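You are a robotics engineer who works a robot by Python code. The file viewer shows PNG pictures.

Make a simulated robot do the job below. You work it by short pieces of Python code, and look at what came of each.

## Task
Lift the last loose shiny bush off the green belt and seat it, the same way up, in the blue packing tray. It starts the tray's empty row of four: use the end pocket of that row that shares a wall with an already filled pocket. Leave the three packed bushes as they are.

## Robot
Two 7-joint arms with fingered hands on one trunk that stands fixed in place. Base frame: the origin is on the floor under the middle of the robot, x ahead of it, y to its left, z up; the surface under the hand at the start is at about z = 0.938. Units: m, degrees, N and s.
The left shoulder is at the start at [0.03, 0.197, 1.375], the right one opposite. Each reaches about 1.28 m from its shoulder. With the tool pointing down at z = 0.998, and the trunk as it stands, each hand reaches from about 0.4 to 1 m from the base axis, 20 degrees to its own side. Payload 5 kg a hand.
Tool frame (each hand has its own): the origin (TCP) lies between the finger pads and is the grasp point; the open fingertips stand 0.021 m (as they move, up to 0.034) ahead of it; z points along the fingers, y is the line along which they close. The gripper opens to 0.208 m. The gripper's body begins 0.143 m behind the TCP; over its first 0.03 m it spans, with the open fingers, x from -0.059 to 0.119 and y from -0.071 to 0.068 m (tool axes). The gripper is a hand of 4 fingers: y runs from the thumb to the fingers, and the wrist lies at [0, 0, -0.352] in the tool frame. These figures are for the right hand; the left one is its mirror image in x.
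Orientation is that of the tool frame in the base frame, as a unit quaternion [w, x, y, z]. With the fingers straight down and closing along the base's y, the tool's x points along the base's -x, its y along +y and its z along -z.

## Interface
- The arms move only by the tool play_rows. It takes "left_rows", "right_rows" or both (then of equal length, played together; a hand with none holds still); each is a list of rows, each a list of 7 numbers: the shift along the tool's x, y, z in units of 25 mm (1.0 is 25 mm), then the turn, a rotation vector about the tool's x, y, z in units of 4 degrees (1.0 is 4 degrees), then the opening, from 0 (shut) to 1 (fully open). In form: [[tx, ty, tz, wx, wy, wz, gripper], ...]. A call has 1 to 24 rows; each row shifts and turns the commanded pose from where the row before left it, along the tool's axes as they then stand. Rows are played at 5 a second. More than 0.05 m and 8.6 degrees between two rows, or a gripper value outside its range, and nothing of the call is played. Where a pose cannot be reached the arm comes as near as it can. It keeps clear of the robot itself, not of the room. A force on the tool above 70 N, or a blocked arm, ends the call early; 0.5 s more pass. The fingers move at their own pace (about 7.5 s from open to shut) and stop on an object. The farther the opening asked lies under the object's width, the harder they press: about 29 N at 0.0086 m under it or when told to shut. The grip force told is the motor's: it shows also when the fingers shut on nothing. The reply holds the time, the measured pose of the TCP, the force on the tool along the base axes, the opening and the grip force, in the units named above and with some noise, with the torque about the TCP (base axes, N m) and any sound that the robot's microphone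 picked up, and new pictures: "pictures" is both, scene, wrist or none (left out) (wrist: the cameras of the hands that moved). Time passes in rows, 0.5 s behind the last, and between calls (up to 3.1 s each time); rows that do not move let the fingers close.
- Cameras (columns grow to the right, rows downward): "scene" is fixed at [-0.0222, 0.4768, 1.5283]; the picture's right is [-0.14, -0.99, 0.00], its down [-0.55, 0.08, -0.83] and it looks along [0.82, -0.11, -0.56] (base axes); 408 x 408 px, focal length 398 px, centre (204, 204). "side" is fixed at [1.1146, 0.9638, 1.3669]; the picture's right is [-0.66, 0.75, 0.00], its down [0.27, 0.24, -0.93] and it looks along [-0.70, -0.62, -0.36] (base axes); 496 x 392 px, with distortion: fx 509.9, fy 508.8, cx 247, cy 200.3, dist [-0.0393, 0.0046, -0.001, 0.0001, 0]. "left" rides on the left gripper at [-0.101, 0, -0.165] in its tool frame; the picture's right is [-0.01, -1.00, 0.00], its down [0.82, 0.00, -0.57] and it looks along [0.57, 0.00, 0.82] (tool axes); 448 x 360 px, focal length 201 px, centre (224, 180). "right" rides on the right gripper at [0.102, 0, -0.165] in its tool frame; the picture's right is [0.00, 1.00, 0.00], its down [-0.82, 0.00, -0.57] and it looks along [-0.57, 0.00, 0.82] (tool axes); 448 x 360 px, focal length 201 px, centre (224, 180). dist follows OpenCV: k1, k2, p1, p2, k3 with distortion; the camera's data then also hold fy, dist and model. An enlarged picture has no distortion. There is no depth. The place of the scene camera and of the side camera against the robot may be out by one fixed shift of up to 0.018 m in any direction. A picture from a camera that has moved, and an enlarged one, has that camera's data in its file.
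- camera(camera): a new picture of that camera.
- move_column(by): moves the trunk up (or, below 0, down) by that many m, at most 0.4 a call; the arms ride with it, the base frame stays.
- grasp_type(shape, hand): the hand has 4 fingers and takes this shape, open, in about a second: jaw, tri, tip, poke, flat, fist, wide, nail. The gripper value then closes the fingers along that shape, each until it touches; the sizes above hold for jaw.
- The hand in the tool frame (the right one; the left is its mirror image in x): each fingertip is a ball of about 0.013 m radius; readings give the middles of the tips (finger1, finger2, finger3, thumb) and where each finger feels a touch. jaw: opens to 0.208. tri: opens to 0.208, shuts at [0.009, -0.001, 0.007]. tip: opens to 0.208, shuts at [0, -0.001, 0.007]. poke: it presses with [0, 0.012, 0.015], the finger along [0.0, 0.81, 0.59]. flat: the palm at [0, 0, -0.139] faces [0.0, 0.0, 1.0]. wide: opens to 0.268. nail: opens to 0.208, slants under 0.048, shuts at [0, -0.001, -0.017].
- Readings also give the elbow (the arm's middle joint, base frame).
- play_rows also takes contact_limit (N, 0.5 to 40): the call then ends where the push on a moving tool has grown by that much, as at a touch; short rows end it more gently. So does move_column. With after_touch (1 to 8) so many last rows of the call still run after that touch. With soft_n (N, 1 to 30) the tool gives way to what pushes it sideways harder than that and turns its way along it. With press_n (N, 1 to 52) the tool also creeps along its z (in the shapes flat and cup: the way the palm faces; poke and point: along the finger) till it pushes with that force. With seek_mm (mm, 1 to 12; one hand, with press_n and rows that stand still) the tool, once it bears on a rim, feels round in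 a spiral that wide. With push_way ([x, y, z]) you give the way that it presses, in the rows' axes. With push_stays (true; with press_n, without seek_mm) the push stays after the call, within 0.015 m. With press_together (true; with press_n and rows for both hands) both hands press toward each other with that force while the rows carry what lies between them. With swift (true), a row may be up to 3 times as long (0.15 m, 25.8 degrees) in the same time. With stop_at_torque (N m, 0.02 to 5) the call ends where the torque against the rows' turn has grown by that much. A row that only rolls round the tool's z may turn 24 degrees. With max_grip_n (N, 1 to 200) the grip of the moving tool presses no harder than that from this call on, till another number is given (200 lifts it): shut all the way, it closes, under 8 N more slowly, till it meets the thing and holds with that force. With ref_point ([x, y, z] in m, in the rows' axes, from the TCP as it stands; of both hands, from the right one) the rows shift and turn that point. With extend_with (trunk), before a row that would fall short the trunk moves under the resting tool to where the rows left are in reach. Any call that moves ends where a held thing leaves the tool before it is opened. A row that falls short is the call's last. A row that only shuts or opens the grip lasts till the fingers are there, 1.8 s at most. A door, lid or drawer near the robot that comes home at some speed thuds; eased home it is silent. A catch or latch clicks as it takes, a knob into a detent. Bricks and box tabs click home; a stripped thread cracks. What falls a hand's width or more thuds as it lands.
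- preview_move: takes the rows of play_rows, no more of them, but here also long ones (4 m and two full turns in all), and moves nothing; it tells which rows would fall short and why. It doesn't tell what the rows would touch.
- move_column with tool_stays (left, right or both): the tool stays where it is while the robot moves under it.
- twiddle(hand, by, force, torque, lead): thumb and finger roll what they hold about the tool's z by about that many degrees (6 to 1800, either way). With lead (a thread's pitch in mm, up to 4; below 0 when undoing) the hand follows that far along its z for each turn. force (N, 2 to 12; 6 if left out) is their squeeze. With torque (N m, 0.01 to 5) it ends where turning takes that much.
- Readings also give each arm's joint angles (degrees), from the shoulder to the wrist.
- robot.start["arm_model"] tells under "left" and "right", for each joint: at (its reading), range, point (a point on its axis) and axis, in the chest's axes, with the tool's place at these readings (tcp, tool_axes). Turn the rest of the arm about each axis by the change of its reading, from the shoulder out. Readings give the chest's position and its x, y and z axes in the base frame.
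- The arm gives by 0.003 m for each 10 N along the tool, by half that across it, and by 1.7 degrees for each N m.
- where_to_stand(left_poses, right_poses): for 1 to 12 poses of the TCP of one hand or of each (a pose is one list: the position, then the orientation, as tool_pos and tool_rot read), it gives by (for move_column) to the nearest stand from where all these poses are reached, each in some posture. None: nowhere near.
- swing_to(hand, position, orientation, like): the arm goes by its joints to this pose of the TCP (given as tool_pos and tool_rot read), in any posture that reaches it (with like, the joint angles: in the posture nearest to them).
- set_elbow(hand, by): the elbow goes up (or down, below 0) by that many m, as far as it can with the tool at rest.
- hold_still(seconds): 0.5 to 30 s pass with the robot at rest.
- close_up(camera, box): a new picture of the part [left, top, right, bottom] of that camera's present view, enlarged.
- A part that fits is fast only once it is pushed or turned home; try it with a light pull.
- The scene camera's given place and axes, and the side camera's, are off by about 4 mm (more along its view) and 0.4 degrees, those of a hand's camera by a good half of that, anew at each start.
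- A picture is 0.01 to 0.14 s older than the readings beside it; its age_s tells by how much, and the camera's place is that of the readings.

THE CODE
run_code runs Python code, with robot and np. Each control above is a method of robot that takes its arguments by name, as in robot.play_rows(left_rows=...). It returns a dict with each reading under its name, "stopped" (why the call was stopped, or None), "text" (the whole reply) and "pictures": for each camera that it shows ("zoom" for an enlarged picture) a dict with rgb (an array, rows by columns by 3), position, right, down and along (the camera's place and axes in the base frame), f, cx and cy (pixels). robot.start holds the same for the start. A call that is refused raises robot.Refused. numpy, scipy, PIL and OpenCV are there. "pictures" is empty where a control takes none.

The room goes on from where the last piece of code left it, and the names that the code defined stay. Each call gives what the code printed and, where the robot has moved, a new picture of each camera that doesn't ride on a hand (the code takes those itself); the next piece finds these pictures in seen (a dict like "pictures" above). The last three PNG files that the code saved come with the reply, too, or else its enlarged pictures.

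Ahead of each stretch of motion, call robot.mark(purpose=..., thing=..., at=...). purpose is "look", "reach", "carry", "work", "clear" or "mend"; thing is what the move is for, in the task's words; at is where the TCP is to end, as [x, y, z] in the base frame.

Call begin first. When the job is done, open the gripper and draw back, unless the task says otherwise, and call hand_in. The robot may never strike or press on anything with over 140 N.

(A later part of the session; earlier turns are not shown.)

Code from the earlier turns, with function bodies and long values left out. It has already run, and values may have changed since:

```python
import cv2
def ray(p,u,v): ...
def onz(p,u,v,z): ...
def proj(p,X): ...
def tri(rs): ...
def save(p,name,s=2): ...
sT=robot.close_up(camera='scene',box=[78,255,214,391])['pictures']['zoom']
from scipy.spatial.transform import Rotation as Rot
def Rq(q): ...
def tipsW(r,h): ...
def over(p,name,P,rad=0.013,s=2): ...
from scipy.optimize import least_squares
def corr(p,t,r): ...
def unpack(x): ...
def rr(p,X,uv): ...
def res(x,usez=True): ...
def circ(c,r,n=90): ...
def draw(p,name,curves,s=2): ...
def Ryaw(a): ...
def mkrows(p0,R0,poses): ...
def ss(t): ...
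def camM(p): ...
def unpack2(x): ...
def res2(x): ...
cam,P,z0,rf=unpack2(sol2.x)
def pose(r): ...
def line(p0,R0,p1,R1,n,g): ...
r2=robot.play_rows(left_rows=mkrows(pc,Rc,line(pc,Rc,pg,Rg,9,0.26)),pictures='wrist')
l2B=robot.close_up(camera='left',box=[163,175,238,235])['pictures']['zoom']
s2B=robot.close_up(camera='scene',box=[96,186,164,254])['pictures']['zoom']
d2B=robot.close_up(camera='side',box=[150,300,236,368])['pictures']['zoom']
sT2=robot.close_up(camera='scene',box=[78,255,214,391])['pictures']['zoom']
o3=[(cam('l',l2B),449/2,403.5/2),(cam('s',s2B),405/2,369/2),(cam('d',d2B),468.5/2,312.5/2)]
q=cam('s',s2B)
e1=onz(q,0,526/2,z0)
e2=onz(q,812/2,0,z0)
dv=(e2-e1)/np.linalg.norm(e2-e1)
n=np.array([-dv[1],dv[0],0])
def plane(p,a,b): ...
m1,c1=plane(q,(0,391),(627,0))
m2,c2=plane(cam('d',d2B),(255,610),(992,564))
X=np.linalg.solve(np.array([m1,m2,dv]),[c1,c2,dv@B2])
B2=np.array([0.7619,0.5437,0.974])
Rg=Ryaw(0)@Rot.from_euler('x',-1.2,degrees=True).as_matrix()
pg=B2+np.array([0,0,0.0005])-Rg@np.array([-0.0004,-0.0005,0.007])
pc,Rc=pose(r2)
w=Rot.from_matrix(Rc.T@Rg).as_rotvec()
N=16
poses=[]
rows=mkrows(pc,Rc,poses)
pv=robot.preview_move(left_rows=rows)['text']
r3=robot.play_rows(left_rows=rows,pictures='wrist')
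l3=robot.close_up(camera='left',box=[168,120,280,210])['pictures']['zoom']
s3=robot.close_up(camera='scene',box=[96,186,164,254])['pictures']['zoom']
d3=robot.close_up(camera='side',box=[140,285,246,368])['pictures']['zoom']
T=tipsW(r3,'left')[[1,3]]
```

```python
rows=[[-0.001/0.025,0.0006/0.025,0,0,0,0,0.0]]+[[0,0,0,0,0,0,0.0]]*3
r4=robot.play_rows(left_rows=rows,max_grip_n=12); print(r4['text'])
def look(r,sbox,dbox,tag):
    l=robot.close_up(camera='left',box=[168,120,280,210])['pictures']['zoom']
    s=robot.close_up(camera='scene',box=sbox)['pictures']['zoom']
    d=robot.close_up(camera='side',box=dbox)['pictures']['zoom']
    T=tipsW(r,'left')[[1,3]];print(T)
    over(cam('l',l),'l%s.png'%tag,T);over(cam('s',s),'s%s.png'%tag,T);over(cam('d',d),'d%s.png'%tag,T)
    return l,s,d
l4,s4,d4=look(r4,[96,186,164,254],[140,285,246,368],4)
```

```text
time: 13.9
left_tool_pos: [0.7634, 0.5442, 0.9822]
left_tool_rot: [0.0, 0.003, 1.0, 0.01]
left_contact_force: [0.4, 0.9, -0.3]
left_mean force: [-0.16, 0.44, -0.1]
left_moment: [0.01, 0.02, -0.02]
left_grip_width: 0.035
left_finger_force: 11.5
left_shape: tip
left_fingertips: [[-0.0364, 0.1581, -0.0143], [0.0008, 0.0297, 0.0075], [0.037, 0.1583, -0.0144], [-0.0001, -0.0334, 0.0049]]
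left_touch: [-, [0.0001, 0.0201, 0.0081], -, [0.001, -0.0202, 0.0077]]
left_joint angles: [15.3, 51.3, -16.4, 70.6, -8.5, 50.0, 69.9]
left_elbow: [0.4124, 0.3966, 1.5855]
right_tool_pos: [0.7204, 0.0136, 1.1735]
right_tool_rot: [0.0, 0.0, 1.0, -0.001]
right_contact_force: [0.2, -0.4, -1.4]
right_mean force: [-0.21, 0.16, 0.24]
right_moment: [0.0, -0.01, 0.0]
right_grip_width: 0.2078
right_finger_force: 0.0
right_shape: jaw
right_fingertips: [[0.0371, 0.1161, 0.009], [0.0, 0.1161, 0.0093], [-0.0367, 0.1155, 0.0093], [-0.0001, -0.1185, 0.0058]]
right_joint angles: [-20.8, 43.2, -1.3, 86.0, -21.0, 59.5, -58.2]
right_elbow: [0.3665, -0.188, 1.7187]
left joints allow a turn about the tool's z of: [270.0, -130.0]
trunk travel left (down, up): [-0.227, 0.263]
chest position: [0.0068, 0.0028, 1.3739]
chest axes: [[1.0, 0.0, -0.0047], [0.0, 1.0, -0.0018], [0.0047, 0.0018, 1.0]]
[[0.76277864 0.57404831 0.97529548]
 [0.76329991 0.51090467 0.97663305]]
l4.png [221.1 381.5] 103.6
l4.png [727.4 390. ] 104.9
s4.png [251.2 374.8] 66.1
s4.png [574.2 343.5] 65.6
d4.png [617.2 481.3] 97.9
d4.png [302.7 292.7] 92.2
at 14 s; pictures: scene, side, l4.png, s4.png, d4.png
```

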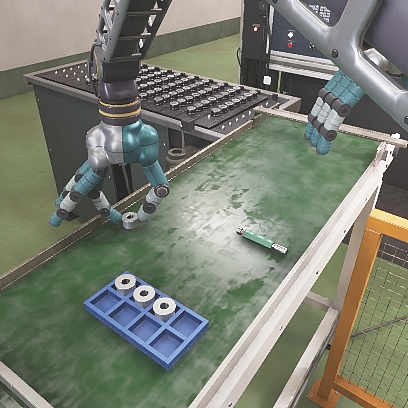

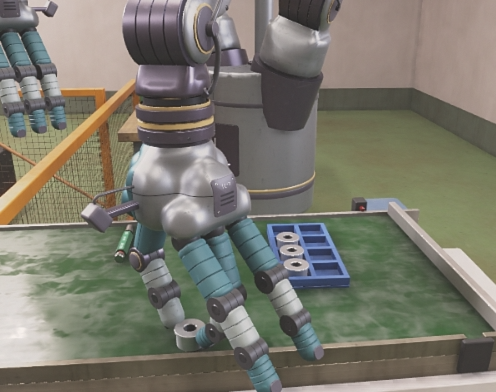

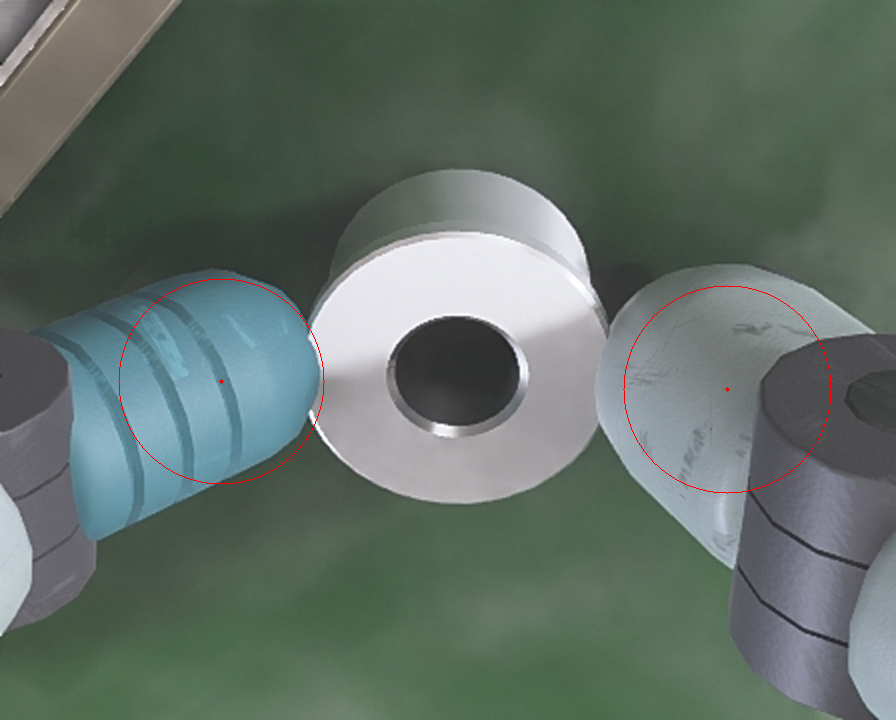

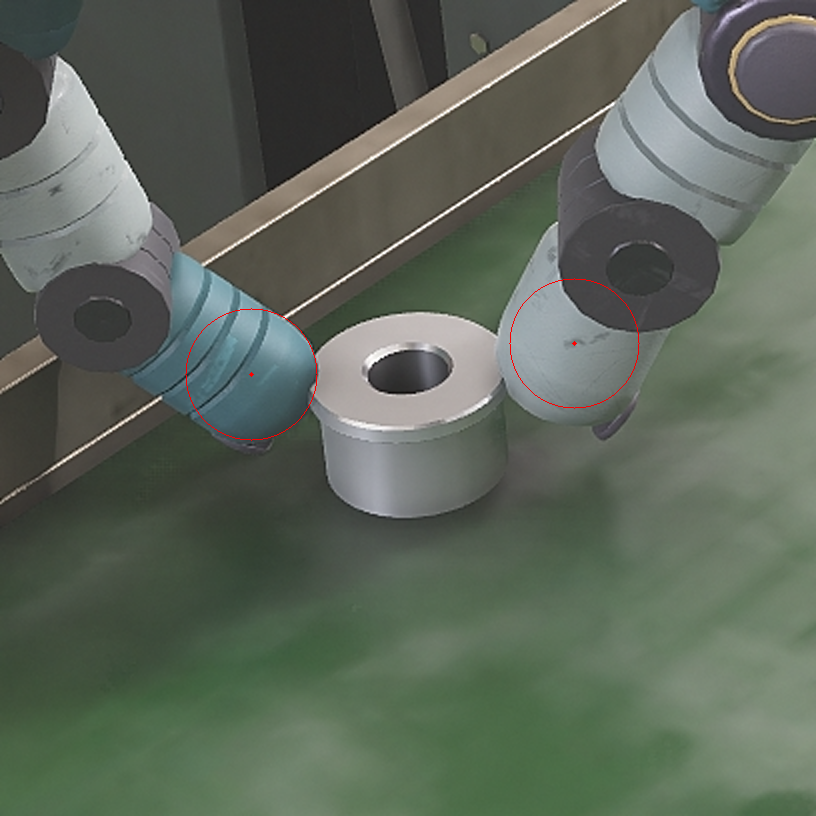

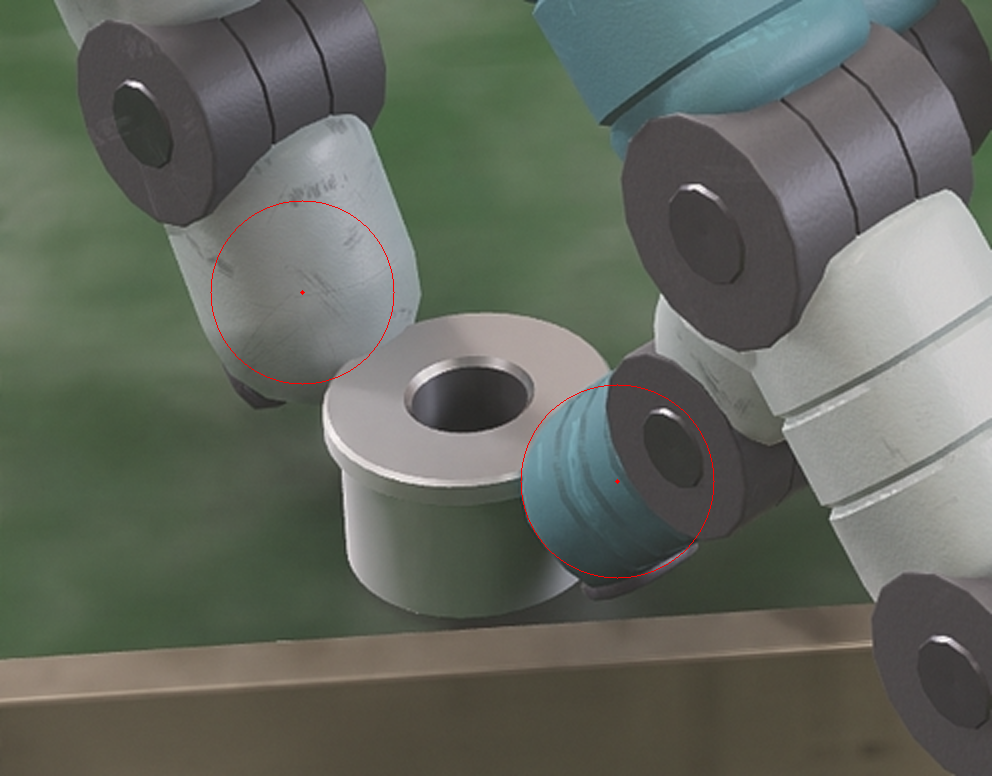

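```python
u=(P['A']-P['B']+P['D']-P['C']);u/=np.linalg.norm(u);v=(P['C']-P['B']+P['D']-P['A']);v/=np.linalg.norm(v)
ctr=(P['A']+P['B']+P['C']+P['D'])/4
pk=ctr-u*0.0496*0.5-v*0.0496*1.5; print(pk,u,v,P['b1']-u*0.0496)
pc,Rc=pose(r4)
Rp=Ryaw(-45)@Rot.from_euler('x',-1.2,degrees=True).as_matrix()
bt=np.array([0.0005,0,0.008])
ph=np.array([pk[0],pk[1],1.007])-Rp@bt
w=Rot.from_matrix(Rc.T@Rp).as_rotvec()
N=24;poses=[]
for i in range(1,N+1):
    t=i/N; s=ss(np.clip((t-0.12)/0.8,0,1))
    p=pc+(ph-pc)*s
    p[2]=pc[2]+(1.045-pc[2])*ss(min(t/0.38,1))+(ph[2]-1.045)*ss(np.clip((t-0.7)/0.3,0,1))
    poses.append((p,Rc@Rot.from_rotvec(w*s).as_matrix(),0.0))
rows=mkrows(pc,Rc,poses)
pv=robot.preview_move(left_rows=rows)['text'];print(pv)
assert 'every row is in reach' in pv
robot.mark(purpose='carry',thing='bush to the end pocket of the empty row of the blue tray',at=[float(ph[0]),float(ph[1]),0.987])
r5=robot.play_rows(left_rows=rows,pictures='wrist'); print(ph);print(r5['text'])
l5,s5,d5=look(r5,[65,245,150,330],[275,215,381,298],5)
```

```text
[0.50784483 0.5827325  0.96766203] [ 0.7067024  -0.70751093  0.        ] [-0.70697409 -0.70723945  0.        ] [0.50839103 0.58273746 0.97780573]
every row is in reach
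left fingertips at the last pose, as now bent (base frame): [[0.644, 0.667, 1.031], [0.528, 0.603, 1.007], [0.592, 0.719, 1.031], [0.483, 0.558, 1.008]]
[0.50807991 0.58226047 1.01499825]
time: 19.0
left_tool_pos: [0.5057, 0.5825, 1.0142]
left_tool_rot: [0.004, 0.38, 0.925, 0.009]
left_contact_force: [-0.7, 0.6, -0.8]
left_moment: [-0.03, 0.0, -0.02]
left_grip_width: 0.0207
left_finger_force: 12.1
left_shape: tip
left_fingertips: [[-0.037, 0.1253, 0.0062], [-0.0002, 0.0176, 0.0067], [0.0369, 0.1255, 0.006], [-0.0001, -0.0261, 0.005]]
left_touch: [-, [-0.0007, 0.0079, 0.0106], -, [0.0023, -0.0278, 0.0231]]
left_joint angles: [29.3, 26.2, -10.1, 109.8, -21.5, 32.3, 24.3]
left_elbow: [0.2452, 0.4567, 1.7178]
right_tool_pos: [0.7201, 0.0137, 1.1737]
right_tool_rot: [0.0, 0.0, 1.0, -0.001]
right_contact_force: [0.1, 1.0, -1.2]
right_moment: [0.0, 0.01, 0.01]
right_grip_width: 0.2078
right_finger_force: 0.0
right_shape: jaw
right_fingertips: [[0.0371, 0.1161, 0.009], [0.0, 0.1161, 0.0093], [-0.0367, 0.1155, 0.0093], [-0.0001, -0.1185, 0.0058]]
right_joint angles: [-20.7, 43.2, -1.3, 85.8, -20.9, 59.6, -58.3]
right_elbow: [0.3655, -0.1886, 1.7181]
left joints allow a turn about the tool's z of: [230.0, -220.0]
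trunk travel left (down, up): [-0.227, 0.263]
chest position: [0.0062, 0.0025, 1.3737]
chest axes: [[1.0, 0.0, -0.0038], [0.0, 1.0, -0.0022], [0.0038, 0.0022, 1.0]]
[[0.51830766 0.59496547 1.00784791]
 [0.48749813 0.56393873 1.00868718]]
l5.png [309.1 387. ] 103.1
l5.png [657. 396.] 103.7
s5.png [303.9 352.9] 69.2
s5.png [462.4 453.9] 71.5
d5.png [530.  330.9] 80.0
d5.png [475.4 210.4] 76.0
at 19 s; pictures: scene, side, l5.png, s5.png, d5.png
```

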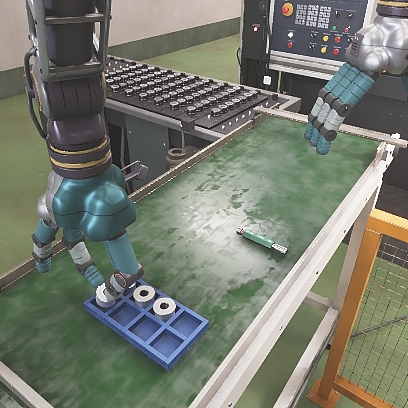

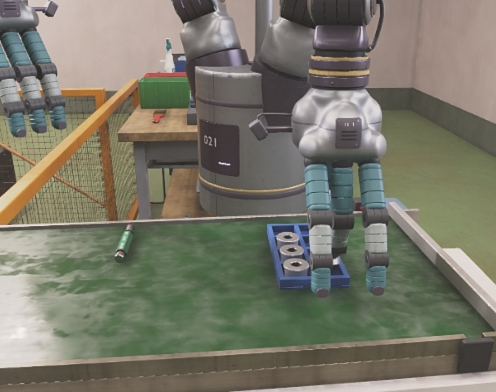

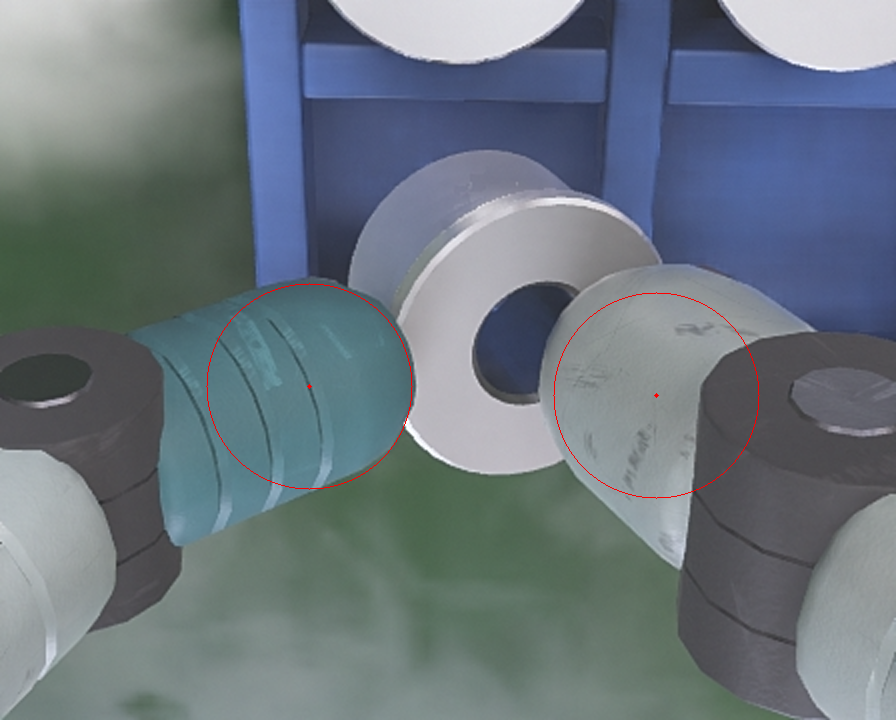

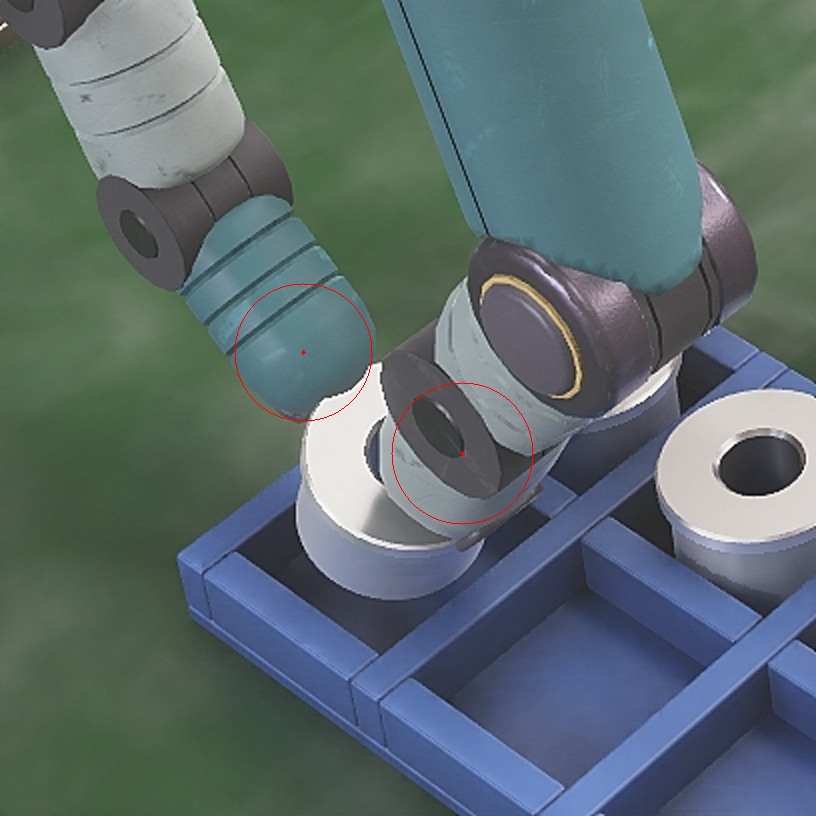

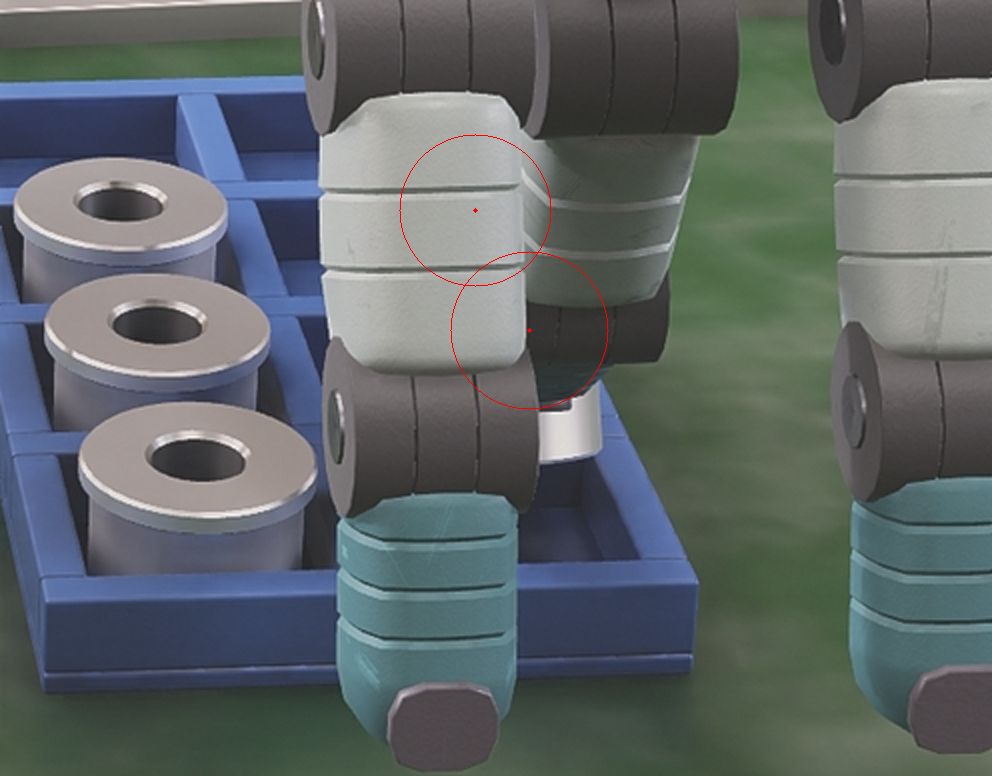

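```python
l6=robot.close_up(camera='left',box=[168,110,280,200])['pictures']['zoom']
s6=robot.close_up(camera='scene',box=[75,260,143,328])['pictures']['zoom']
rr6=robot.close_up(camera='side',box=[285,228,371,296]);d6=rr6['pictures']['zoom']
print(rr6['text'])
save(l6,'l6.png');save(s6,'s6.png');save(d6,'d6.png')
```

```text
5.66 times; it has an f, cx and cy of its own
at 19 s; pictures: l6.png, s6.png, d6.png
```

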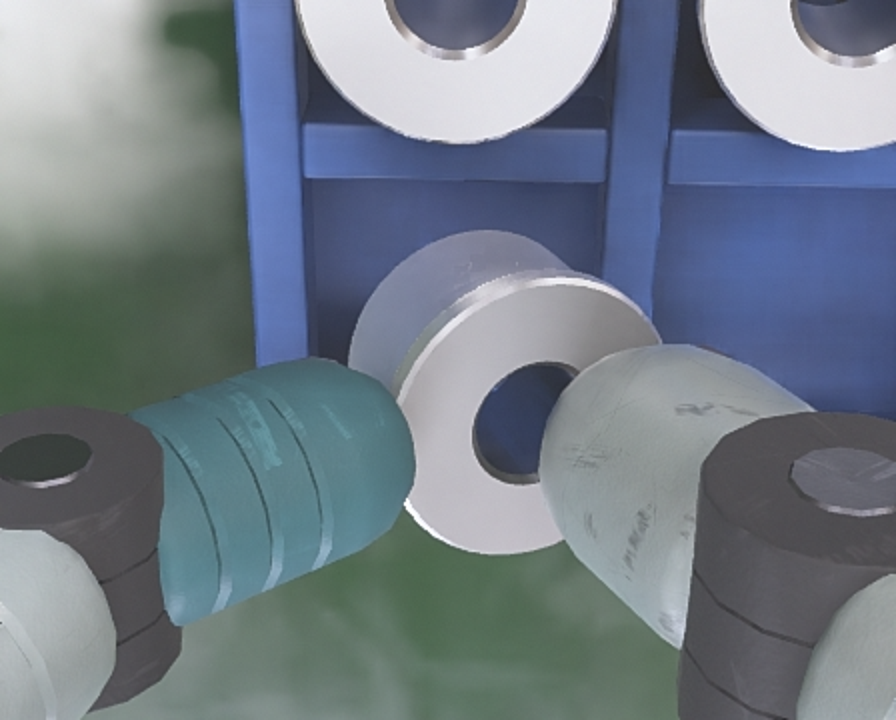

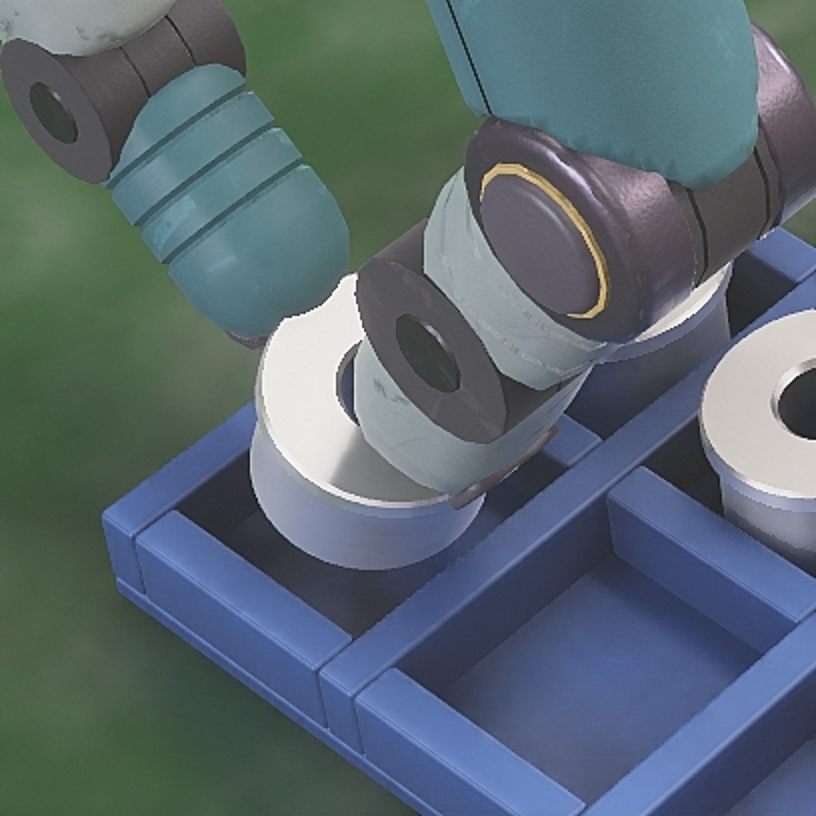

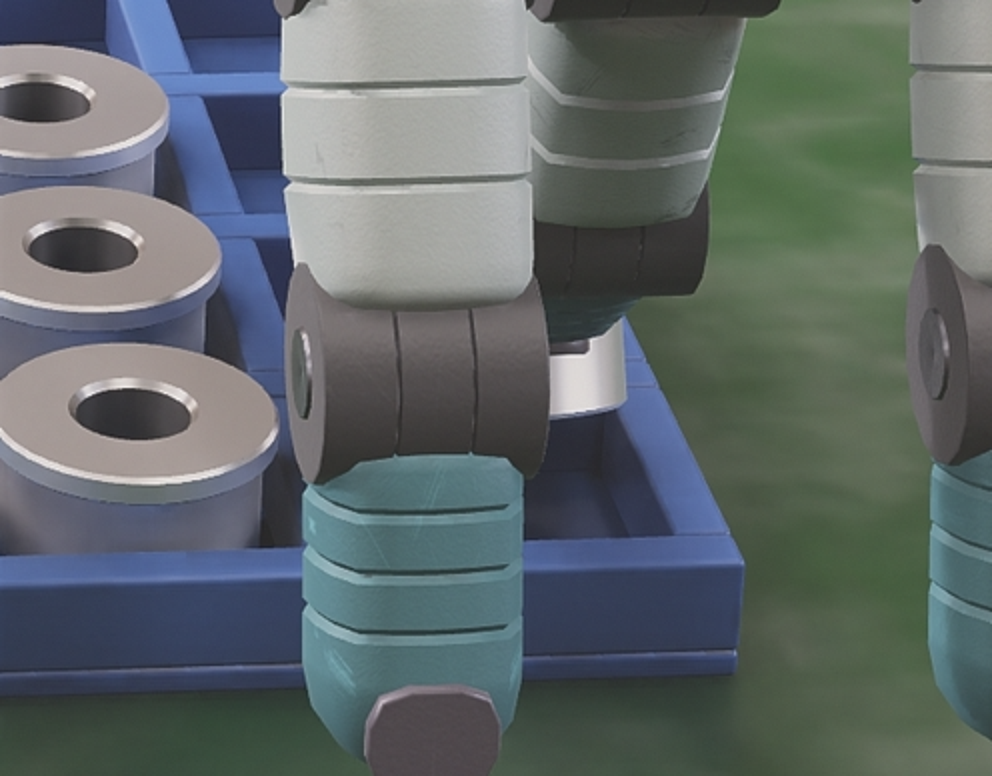

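```python
def bushR(a): return Rot.from_rotvec([a[0],a[1],0]).as_matrix()
def bcirc(x,r,h,n=360): return x[:3]+circ([0,0,-h],r,n)@bushR(x[3:5]).T
cl,cs,cd=cam('l',l6),cam('s',s6),cam('d',d6)
E=[(cl,0.0196,0.0004,[(403,392),(430,345),(470,305),(520,281),(560,277),(610,290),(645,316),(661,340),(405,510),(440,540),(497,554),(545,548)]),
(cl,0.009,0,[(473,436),(490,390),(545,362),(520,485)]),
(cl,0.018,0.023,[(350,355),(365,305),(400,265),(440,240),(487,230),(530,240),(565,265)]),
(cs,0.0196,0.0004,[(257,390),(270,340),(280,460),(330,495),(390,507),(440,502),(350,275)]),
(cs,0.018,0.023,[(251,470),(270,520),(310,553),(365,569),(420,560),(465,535),(484,503)]),
(cd,0.018,0.023,[(550,417),(590,413),(622,404)])]
def resb(x,E):
    o=[]
    for c,r_,h,ps in E:
        uv=proj(c,bcirc(x,r_,h,2000))*2
        o+=[np.min(np.linalg.norm(uv-np.array(p),axis=1)) for p in ps]
    return np.array(o)
sb=least_squares(resb,[0.5,0.575,0.995,0.35,-0.35],args=(E,),x_scale=[.001]*3+[.05]*2,diff_step=None)
xb=sb.x;ax=bushR(xb[3:5])[:,2];print(xb,np.abs(sb.fun).mean(),ax,np.degrees(np.arccos(ax[2])))
F=np.c_[-u,-v,[0,0,1]]  # pocket frame: X ~ tool x, Y ~ tool y, Z up from wall top
inP=lambda X:((np.array(X)-pk)@F*1000).round(1)
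print('top ctr',inP(xb[:3]),'bottom ctr',inP(xb[:3]-ax*0.0235),'axis',ax@F)
bc=bcirc(xb,0.018,0.0235);print('lowest',inP(bc[np.argmin(bc[:,2])]),'highest',inP(bc[np.argmax(bc[:,2])]))
pc,Rc=pose(r5)
print('tcp',inP(pc),'tips',inP(tipsW(r5,'left')),'touch',inP(pc+Rc@np.array([-0.0007,0.0079,0.0106])),inP(pc+Rc@np.array([0.0023,-0.0278,0.0231])))
sq=np.array([pk+a*0.02075*u+b*0.02075*v for a,b in((1,1),(1,-1),(-1,-1),(-1,1),(1,1))])
for c,nm in((cl,'l6o.png'),(cs,'s6o.png'),(cd,'d6o.png')): draw(c,nm,[bcirc(xb,.02,0),bcirc(xb,.018,.0235),bcirc(xb,.009,0),sq])
```

```text
[ 0.49914023  0.57455301  0.99771987  0.28592467 -0.25197973] 3.976646698439628 [-0.245924   -0.27905316  0.92825143] 21.83613516142122
top ctr [  0.4 -11.9  30.1] bottom ctr [ 0.9 -3.2  8.2] axis [-0.02363808 -0.37121931  0.92825143]
lowest [ -0.1 -19.9   1.5] highest [ 1.8 13.5 14.9]
tcp [ 1.4 -1.7 46.5] tips [[-34.8 123.9  42.8]
 [  1.3  16.   40.2]
 [ 39.1 123.7  43. ]
 [  1.1 -27.7  41. ]] touch [ 0.7  6.4 36.1] [  3.5 -29.   22.9]
at 19 s; pictures: l6o.png, s6o.png, d6o.png
```

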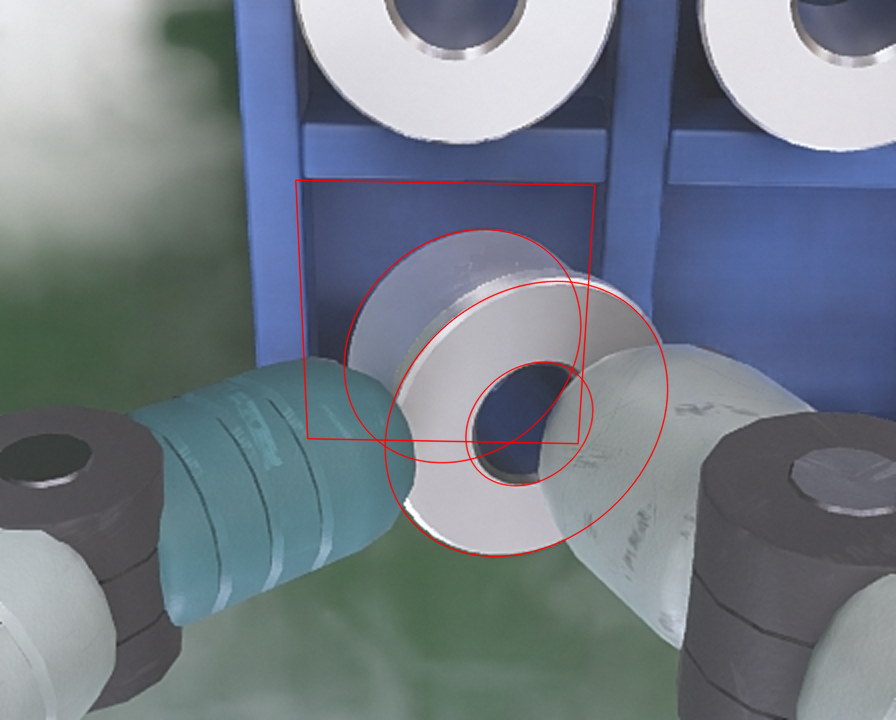

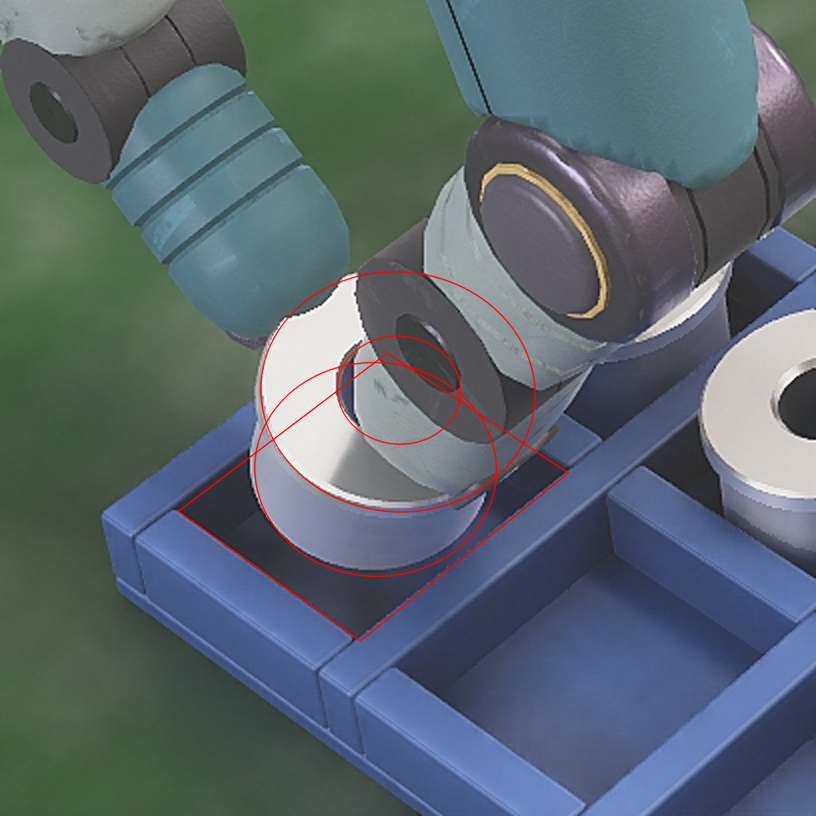

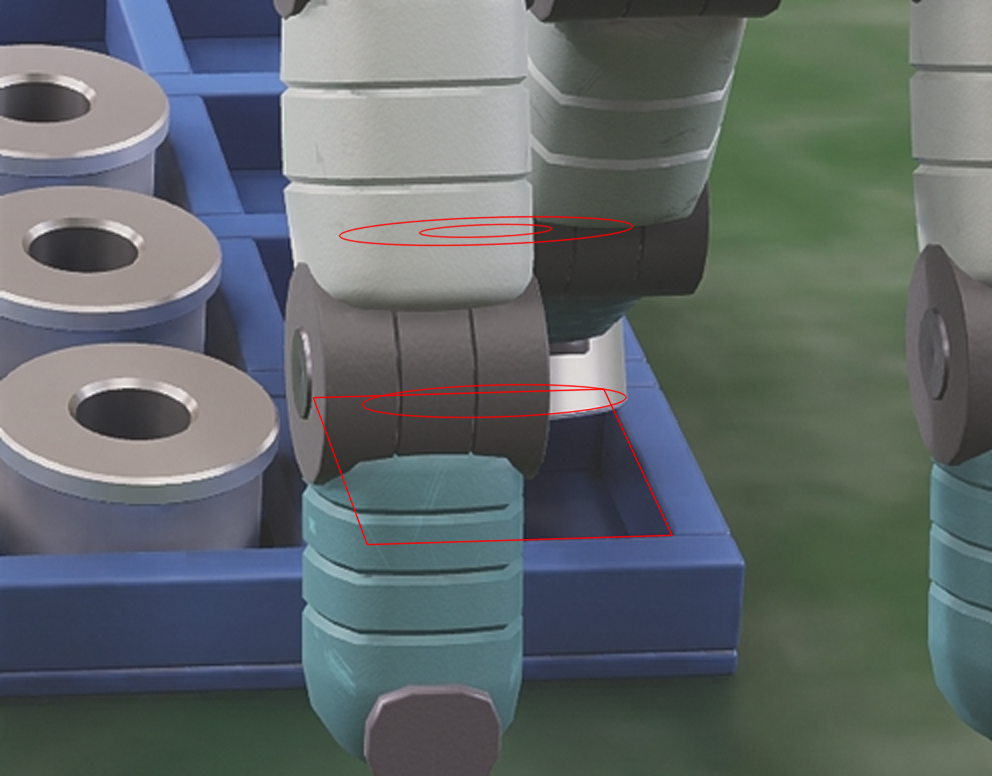

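```python
print([inP(onz(cl,a/2,b/2,pk[2])) for a,b in((305,178),(606,182),(670,185),(303,123),(607,128),(246,178))])
print([inP(onz(cs,a/2,b/2,pk[2])) for a,b in((178,510),(355,640),(568,468),(103,513))])
print([inP(onz(cd,a/2,b/2,pk[2])) for a,b in((670,535),(744,561))])
m=(onz(cl,305/2,178/2,pk[2])+onz(cl,606/2,182/2,pk[2]))/2
cl2=corr(cl,(pk+0.02075*u)-m,np.zeros(3))
E2=[(cl2 if c is cl else c,a,b,ps) for c,a,b,ps in E]
sb=least_squares(resb,xb,args=(E2,),x_scale=[.001]*3+[.05]*2)
xb=sb.x;ax=bushR(xb[3:5])[:,2];print(np.abs(sb.fun).mean(),np.degrees(np.arccos(ax[2])))
print('top ctr',inP(xb[:3]),'bottom ctr',inP(xb[:3]-ax*0.0235),'axis',ax@F)
bc=bcirc(xb,0.018,0.0235);print('lowest',inP(bc[np.argmin(bc[:,2])]),'highest',inP(bc[np.argmax(bc[:,2])]))
pc,Rc=pose(r5)
bot=xb[:3]-ax*0.0235
bot_t=Rc.T@(bot-pc); bc_t=(bc-pc)@Rc; ax_t=Rc.T@ax
def handpose(th,Xb):
    R=Rc@Rot.from_euler('x',th,degrees=True).as_matrix(); return pk+F@np.array(Xb)/1000-R@bot_t,R
for th,Xb in((10,(0,0.3,5)),(10,(0,0.3,-9.8))):
    p,R=handpose(th,Xb);c=p+bc_t@R.T
    print('tilt',np.degrees(np.arccos((R@ax_t)[2])),'low',inP(c[np.argmin(c[:,2])]),'high',inP(c[np.argmax(c[:,2])]),'tcp',p,'\n',inP(p+np.array(r5['left_fingertips'])@R.T))
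save(r5['pictures']['left'],'L5.png')
```

```text
[array([-21. ,  19.4,   0. ]), array([-21.2, -22.3,   0. ]), array([-20.9, -31.2,   0. ]), array([-28.9,  19.3,   0. ]), array([-28.9, -22. ,   0. ]), array([-20.9,  27.6,   0. ])]
[array([20.6, 20.9,  0. ]), array([ 21.1, -20.1,   0. ]), array([-21.4, -20.1,   0. ]), array([28. , 29.5,  0. ])]
[array([20.5, 20.8,  0. ]), array([28.8, 28.3,  0. ])]
2.2960495575404236 21.626230475934832
top ctr [  0.5 -11.   30.1] bottom ctr [ 1.2 -2.3  8.2] axis [-0.02791845 -0.36751231  0.92960786]
lowest [ -0.2 -19.    1.6] highest [ 2.4 14.4 14.9]
tilt 11.669942872062506 low [ -2.3 -17.2   1.4] high [ 2.5 17.8  8.6] tcp [0.5130647  0.58824853 1.01026115] 
 [[-3.600e+01  1.306e+02  1.720e+01]
 [ 1.000e-01  2.390e+01  3.330e+01]
 [ 3.790e+01  1.305e+02  1.730e+01]
 [-1.000e-01 -1.900e+01  4.170e+01]]
tilt 11.669942872062506 low [ -2.3 -17.2 -13.4] high [ 2.5 17.8 -6.2] tcp [0.5130647  0.58824853 0.99546115] 
 [[-3.600e+01  1.306e+02  2.400e+00]
 [ 1.000e-01  2.390e+01  1.850e+01]
 [ 3.790e+01  1.305e+02  2.500e+00]
 [-1.000e-01 -1.900e+01  2.690e+01]]
at 19 s; pictures: L5.png
```

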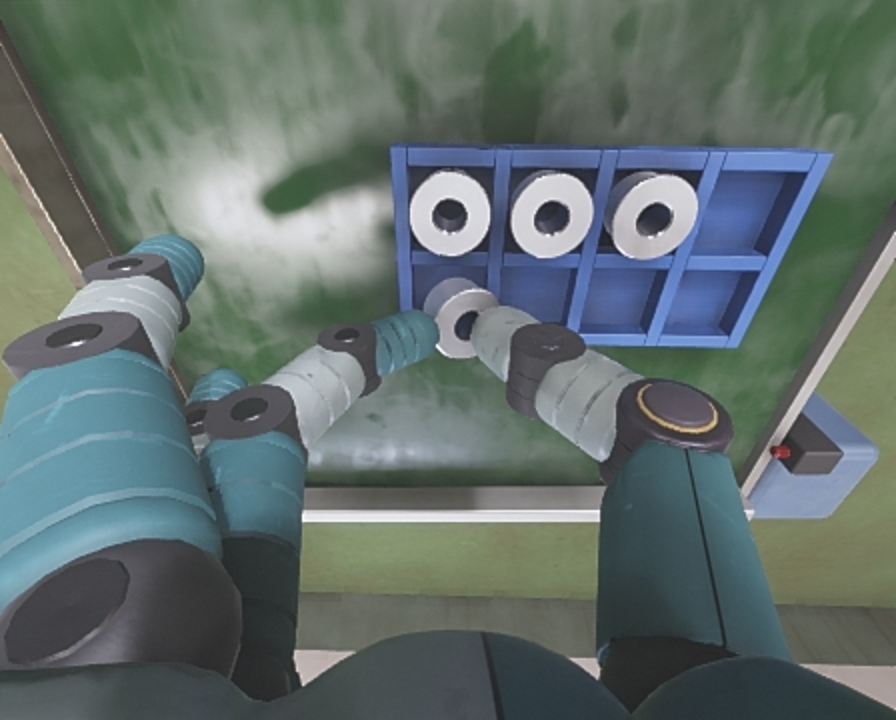

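```python
X0=(bot-pk)@F*1000;X1=np.array([0,0.3,2.5])
poses=[]
for i in range(1,9):
    s=ss(i/8);Xb=X0+(X1-X0)*s;Xb[2]=X0[2]+(X1[2]-X0[2])*s**2
    poses.append((*handpose(10*s,Xb),0.0))
rows=mkrows(pc,Rc,poses)
pv=robot.preview_move(left_rows=rows)['text'];assert 'every row is in reach' in pv
robot.mark(purpose='mend',thing='level the tilted bush over its pocket',at=poses[-1][0].tolist())
r7=robot.play_rows(left_rows=rows,contact_limit=5); print(poses[-1][0]);print(r7['text'])
def look2(tag):
    l=robot.close_up(camera='left',box=[168,110,280,200])['pictures']['zoom']
    s=robot.close_up(camera='scene',box=[75,260,143,328])['pictures']['zoom']
    d=robot.close_up(camera='side',box=[285,228,371,296])['pictures']['zoom']
    return cam('l',l),cam('s',s),cam('d',d)
c7=look2(7)
p,R=pose(r7);a=R@ax_t;rv=np.cross([0,0,1],a);rv*=np.arccos(a[2])/np.linalg.norm(rv)
xp=np.r_[p+R@bot_t+a*0.0235,rv[:2]];print(inP(p+R@bot_t))
for c,nm in zip(c7,('l7.png','s7.png','d7.png')): draw(c,nm,[bcirc(xp,.02,0),bcirc(xp,.018,.0235),sq])
```

```text
[0.5130647  0.58824853 1.00776115]
time: 21.0
left_tool_pos: [0.5128, 0.589, 1.0074]
left_tool_rot: [-0.029, 0.38, 0.922, -0.069]
left_contact_force: [0.0, 0.5, -1.7]
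left_moment: [-0.01, -0.06, 0.0]
left_grip_width: 0.0207
left_finger_force: 11.8
left_shape: tip
left_fingertips: [[-0.037, 0.1253, 0.0062], [-0.0002, 0.0176, 0.0067], [0.0369, 0.1255, 0.006], [-0.0003, -0.0253, 0.0053]]
left_touch: [-, [0.0, 0.0078, 0.0097], -, [0.0024, -0.0284, 0.0231]]
left_joint angles: [33.3, 32.0, -6.5, 98.2, -15.6, 46.8, 17.9]
left_elbow: [0.2678, 0.4816, 1.6816]
right_tool_pos: [0.7201, 0.0134, 1.1737]
right_tool_rot: [0.0, 0.0, 1.0, -0.001]
right_contact_force: [-0.2, 0.3, -0.1]
right_moment: [0.04, -0.02, 0.01]
right_grip_width: 0.2078
right_finger_force: 0.0
right_shape: jaw
right_fingertips: [[0.0371, 0.1161, 0.009], [0.0, 0.1161, 0.0093], [-0.0367, 0.1155, 0.0093], [-0.0001, -0.1185, 0.0058]]
right_joint angles: [-20.7, 43.2, -1.3, 85.9, -21.0, 59.6, -58.3]
right_elbow: [0.3655, -0.1886, 1.7181]
left joints allow a turn about the tool's z of: [220.0, -210.0]
trunk travel left (down, up): [-0.227, 0.263]
chest position: [0.0064, 0.0025, 1.3737]
chest axes: [[1.0, 0.0, -0.004], [0.0, 1.0, -0.0022], [0.004, 0.0022, 1.0]]
[0.8 0.8 2.1]
at 21 s; pictures: scene, side, l7.png, s7.png, d7.png
```

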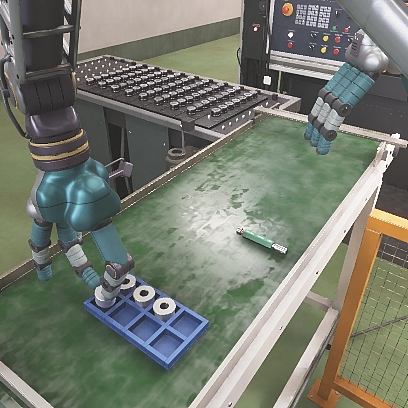

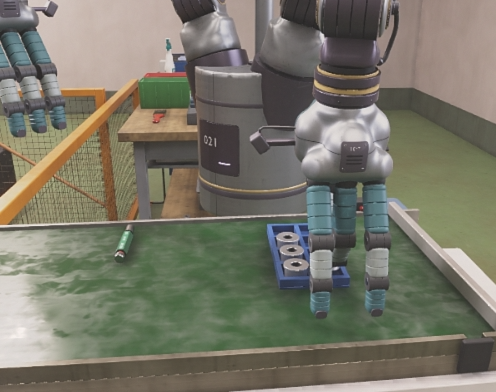

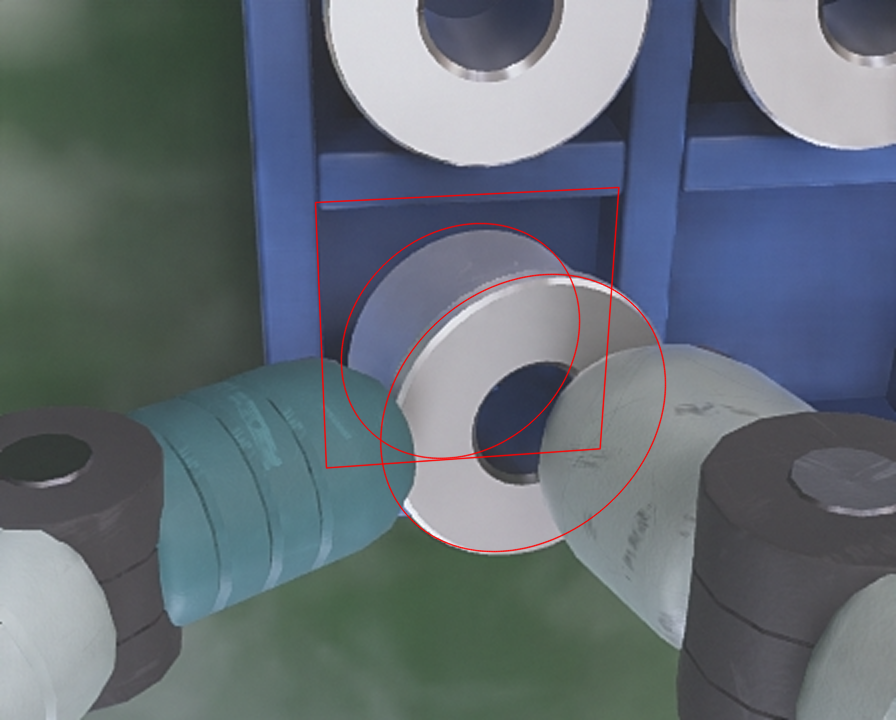

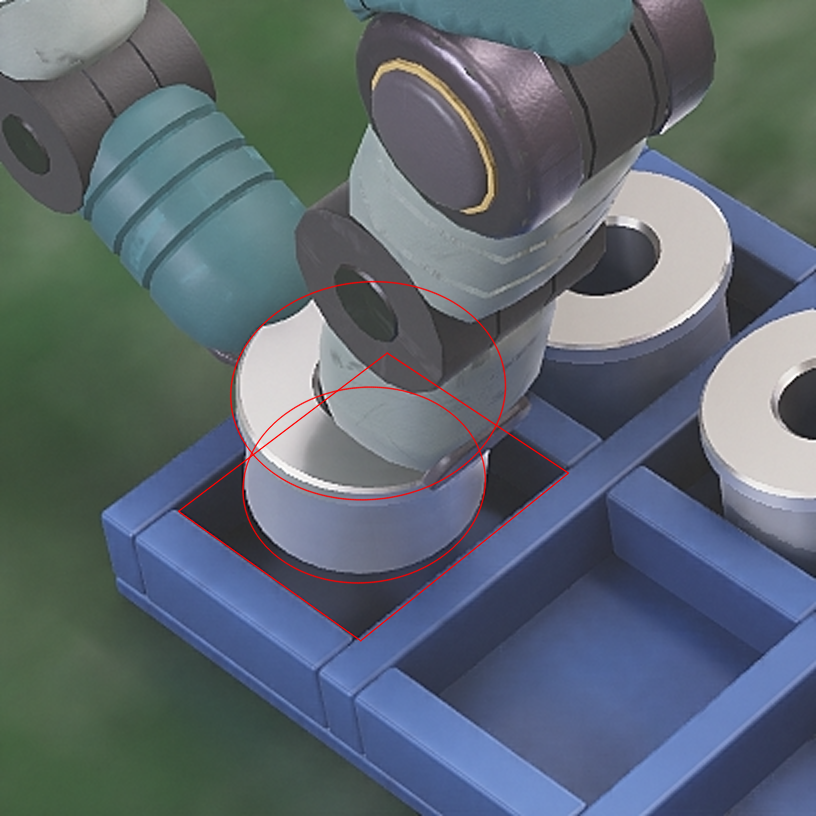

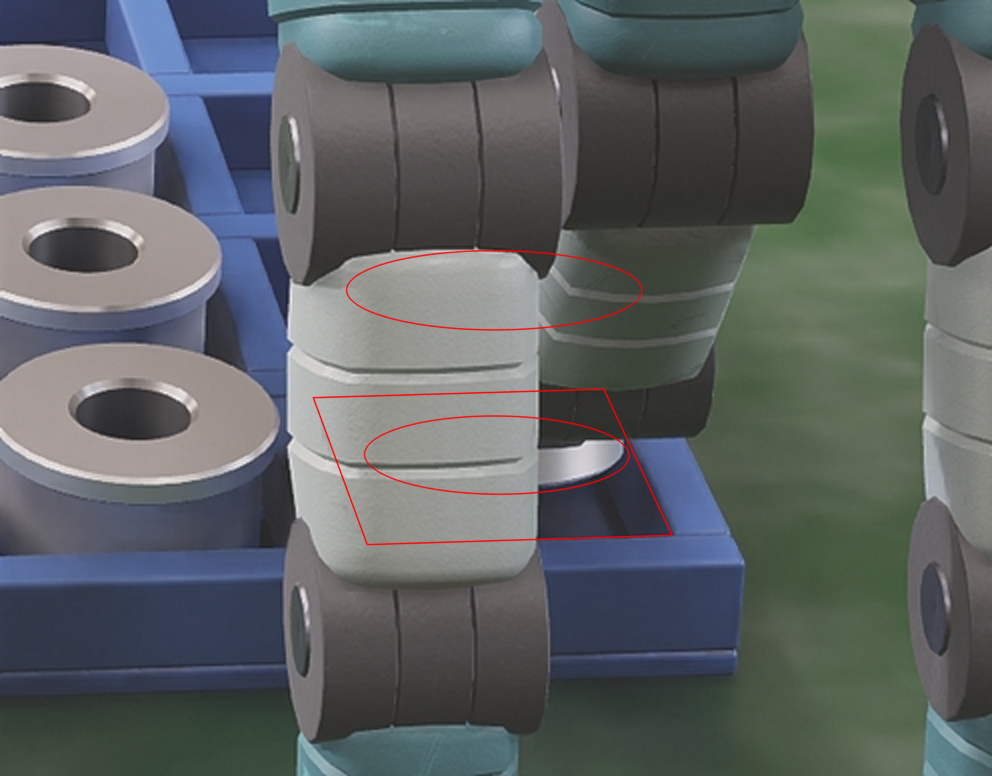

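```python
p,R=pose(r7)
p1=p+F@np.array([-0.0004,-0.0002,-0.0138])
robot.mark(purpose='carry',thing='bush into the end pocket of the empty row',at=p1.tolist())
r8=robot.play_rows(left_rows=mkrows(p,R,line(p,R,p1,R,7,0.0)),contact_limit=3); print(p1);print(r8['text'])
c8=look2(8)
p,R=pose(r8);a=R@ax_t;rv=np.cross([0,0,1],a);rv*=np.arccos(a[2])/np.linalg.norm(rv)
xp=np.r_[p+R@bot_t+a*0.0235,rv[:2]];print(inP(p+R@bot_t),inP(tipsW(r8,'left')))
for c,nm in zip(c8,('l8.png','s8.png','d8.png')): draw(c,nm,[bcirc(xp,.02,0),bcirc(xp,.018,.0235),sq])
```

```text
[0.51294129 0.58857555 0.9936    ]
time: 23.1
left_tool_pos: [0.5141, 0.5861, 0.9947]
left_tool_rot: [-0.029, 0.381, 0.922, -0.071]
left_contact_force: [-0.3, 0.3, -1.0]
left_moment: [0.01, -0.05, -0.03]
left_grip_width: 0.0207
left_finger_force: 12.0
left_shape: tip
left_fingertips: [[-0.037, 0.1253, 0.0062], [-0.0002, 0.0176, 0.0067], [0.0369, 0.1255, 0.006], [-0.0003, -0.0253, 0.0053]]
left_touch: [-, [-0.0001, 0.0074, 0.0098], -, [0.0024, -0.0279, 0.0229]]
left_joint angles: [33.5, 33.1, -6.5, 98.0, -15.3, 46.1, 17.8]
left_elbow: [0.2766, 0.485, 1.6729]
right_tool_pos: [0.7203, 0.0136, 1.1735]
right_tool_rot: [0.0, 0.0, 1.0, -0.001]
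right_contact_force: [0.7, 0.8, -1.2]
right_moment: [-0.01, -0.02, 0.01]
right_grip_width: 0.2078
right_finger_force: 0.0
right_shape: jaw
right_fingertips: [[0.0371, 0.1161, 0.009], [0.0, 0.1161, 0.0093], [-0.0367, 0.1155, 0.0093], [-0.0001, -0.1185, 0.0058]]
right_joint angles: [-20.7, 43.2, -1.3, 85.8, -21.0, 59.6, -58.3]
right_elbow: [0.3655, -0.1886, 1.7181]
left joints allow a turn about the tool's z of: [220.0, -210.0]
trunk travel left (down, up): [-0.227, 0.263]
chest position: [0.0066, 0.0026, 1.3736]
chest axes: [[1.0, 0.0, -0.004], [0.0, 1.0, -0.0022], [0.004, 0.0022, 1.0]]
stopped in row 7 (left hand): the force on the tool changed by as much as was asked; the commanded pose now lies on the row's line, as far along as the tool got
[ -2.2  -0.4 -10.6] [[-38.8 129.7   1.8]
 [ -2.2  23.2  17.7]
 [ 35.1 129.9   1.9]
 [ -2.4 -19.   25.7]]
at 23 s; pictures: scene, side, l8.png, s8.png, d8.png
```

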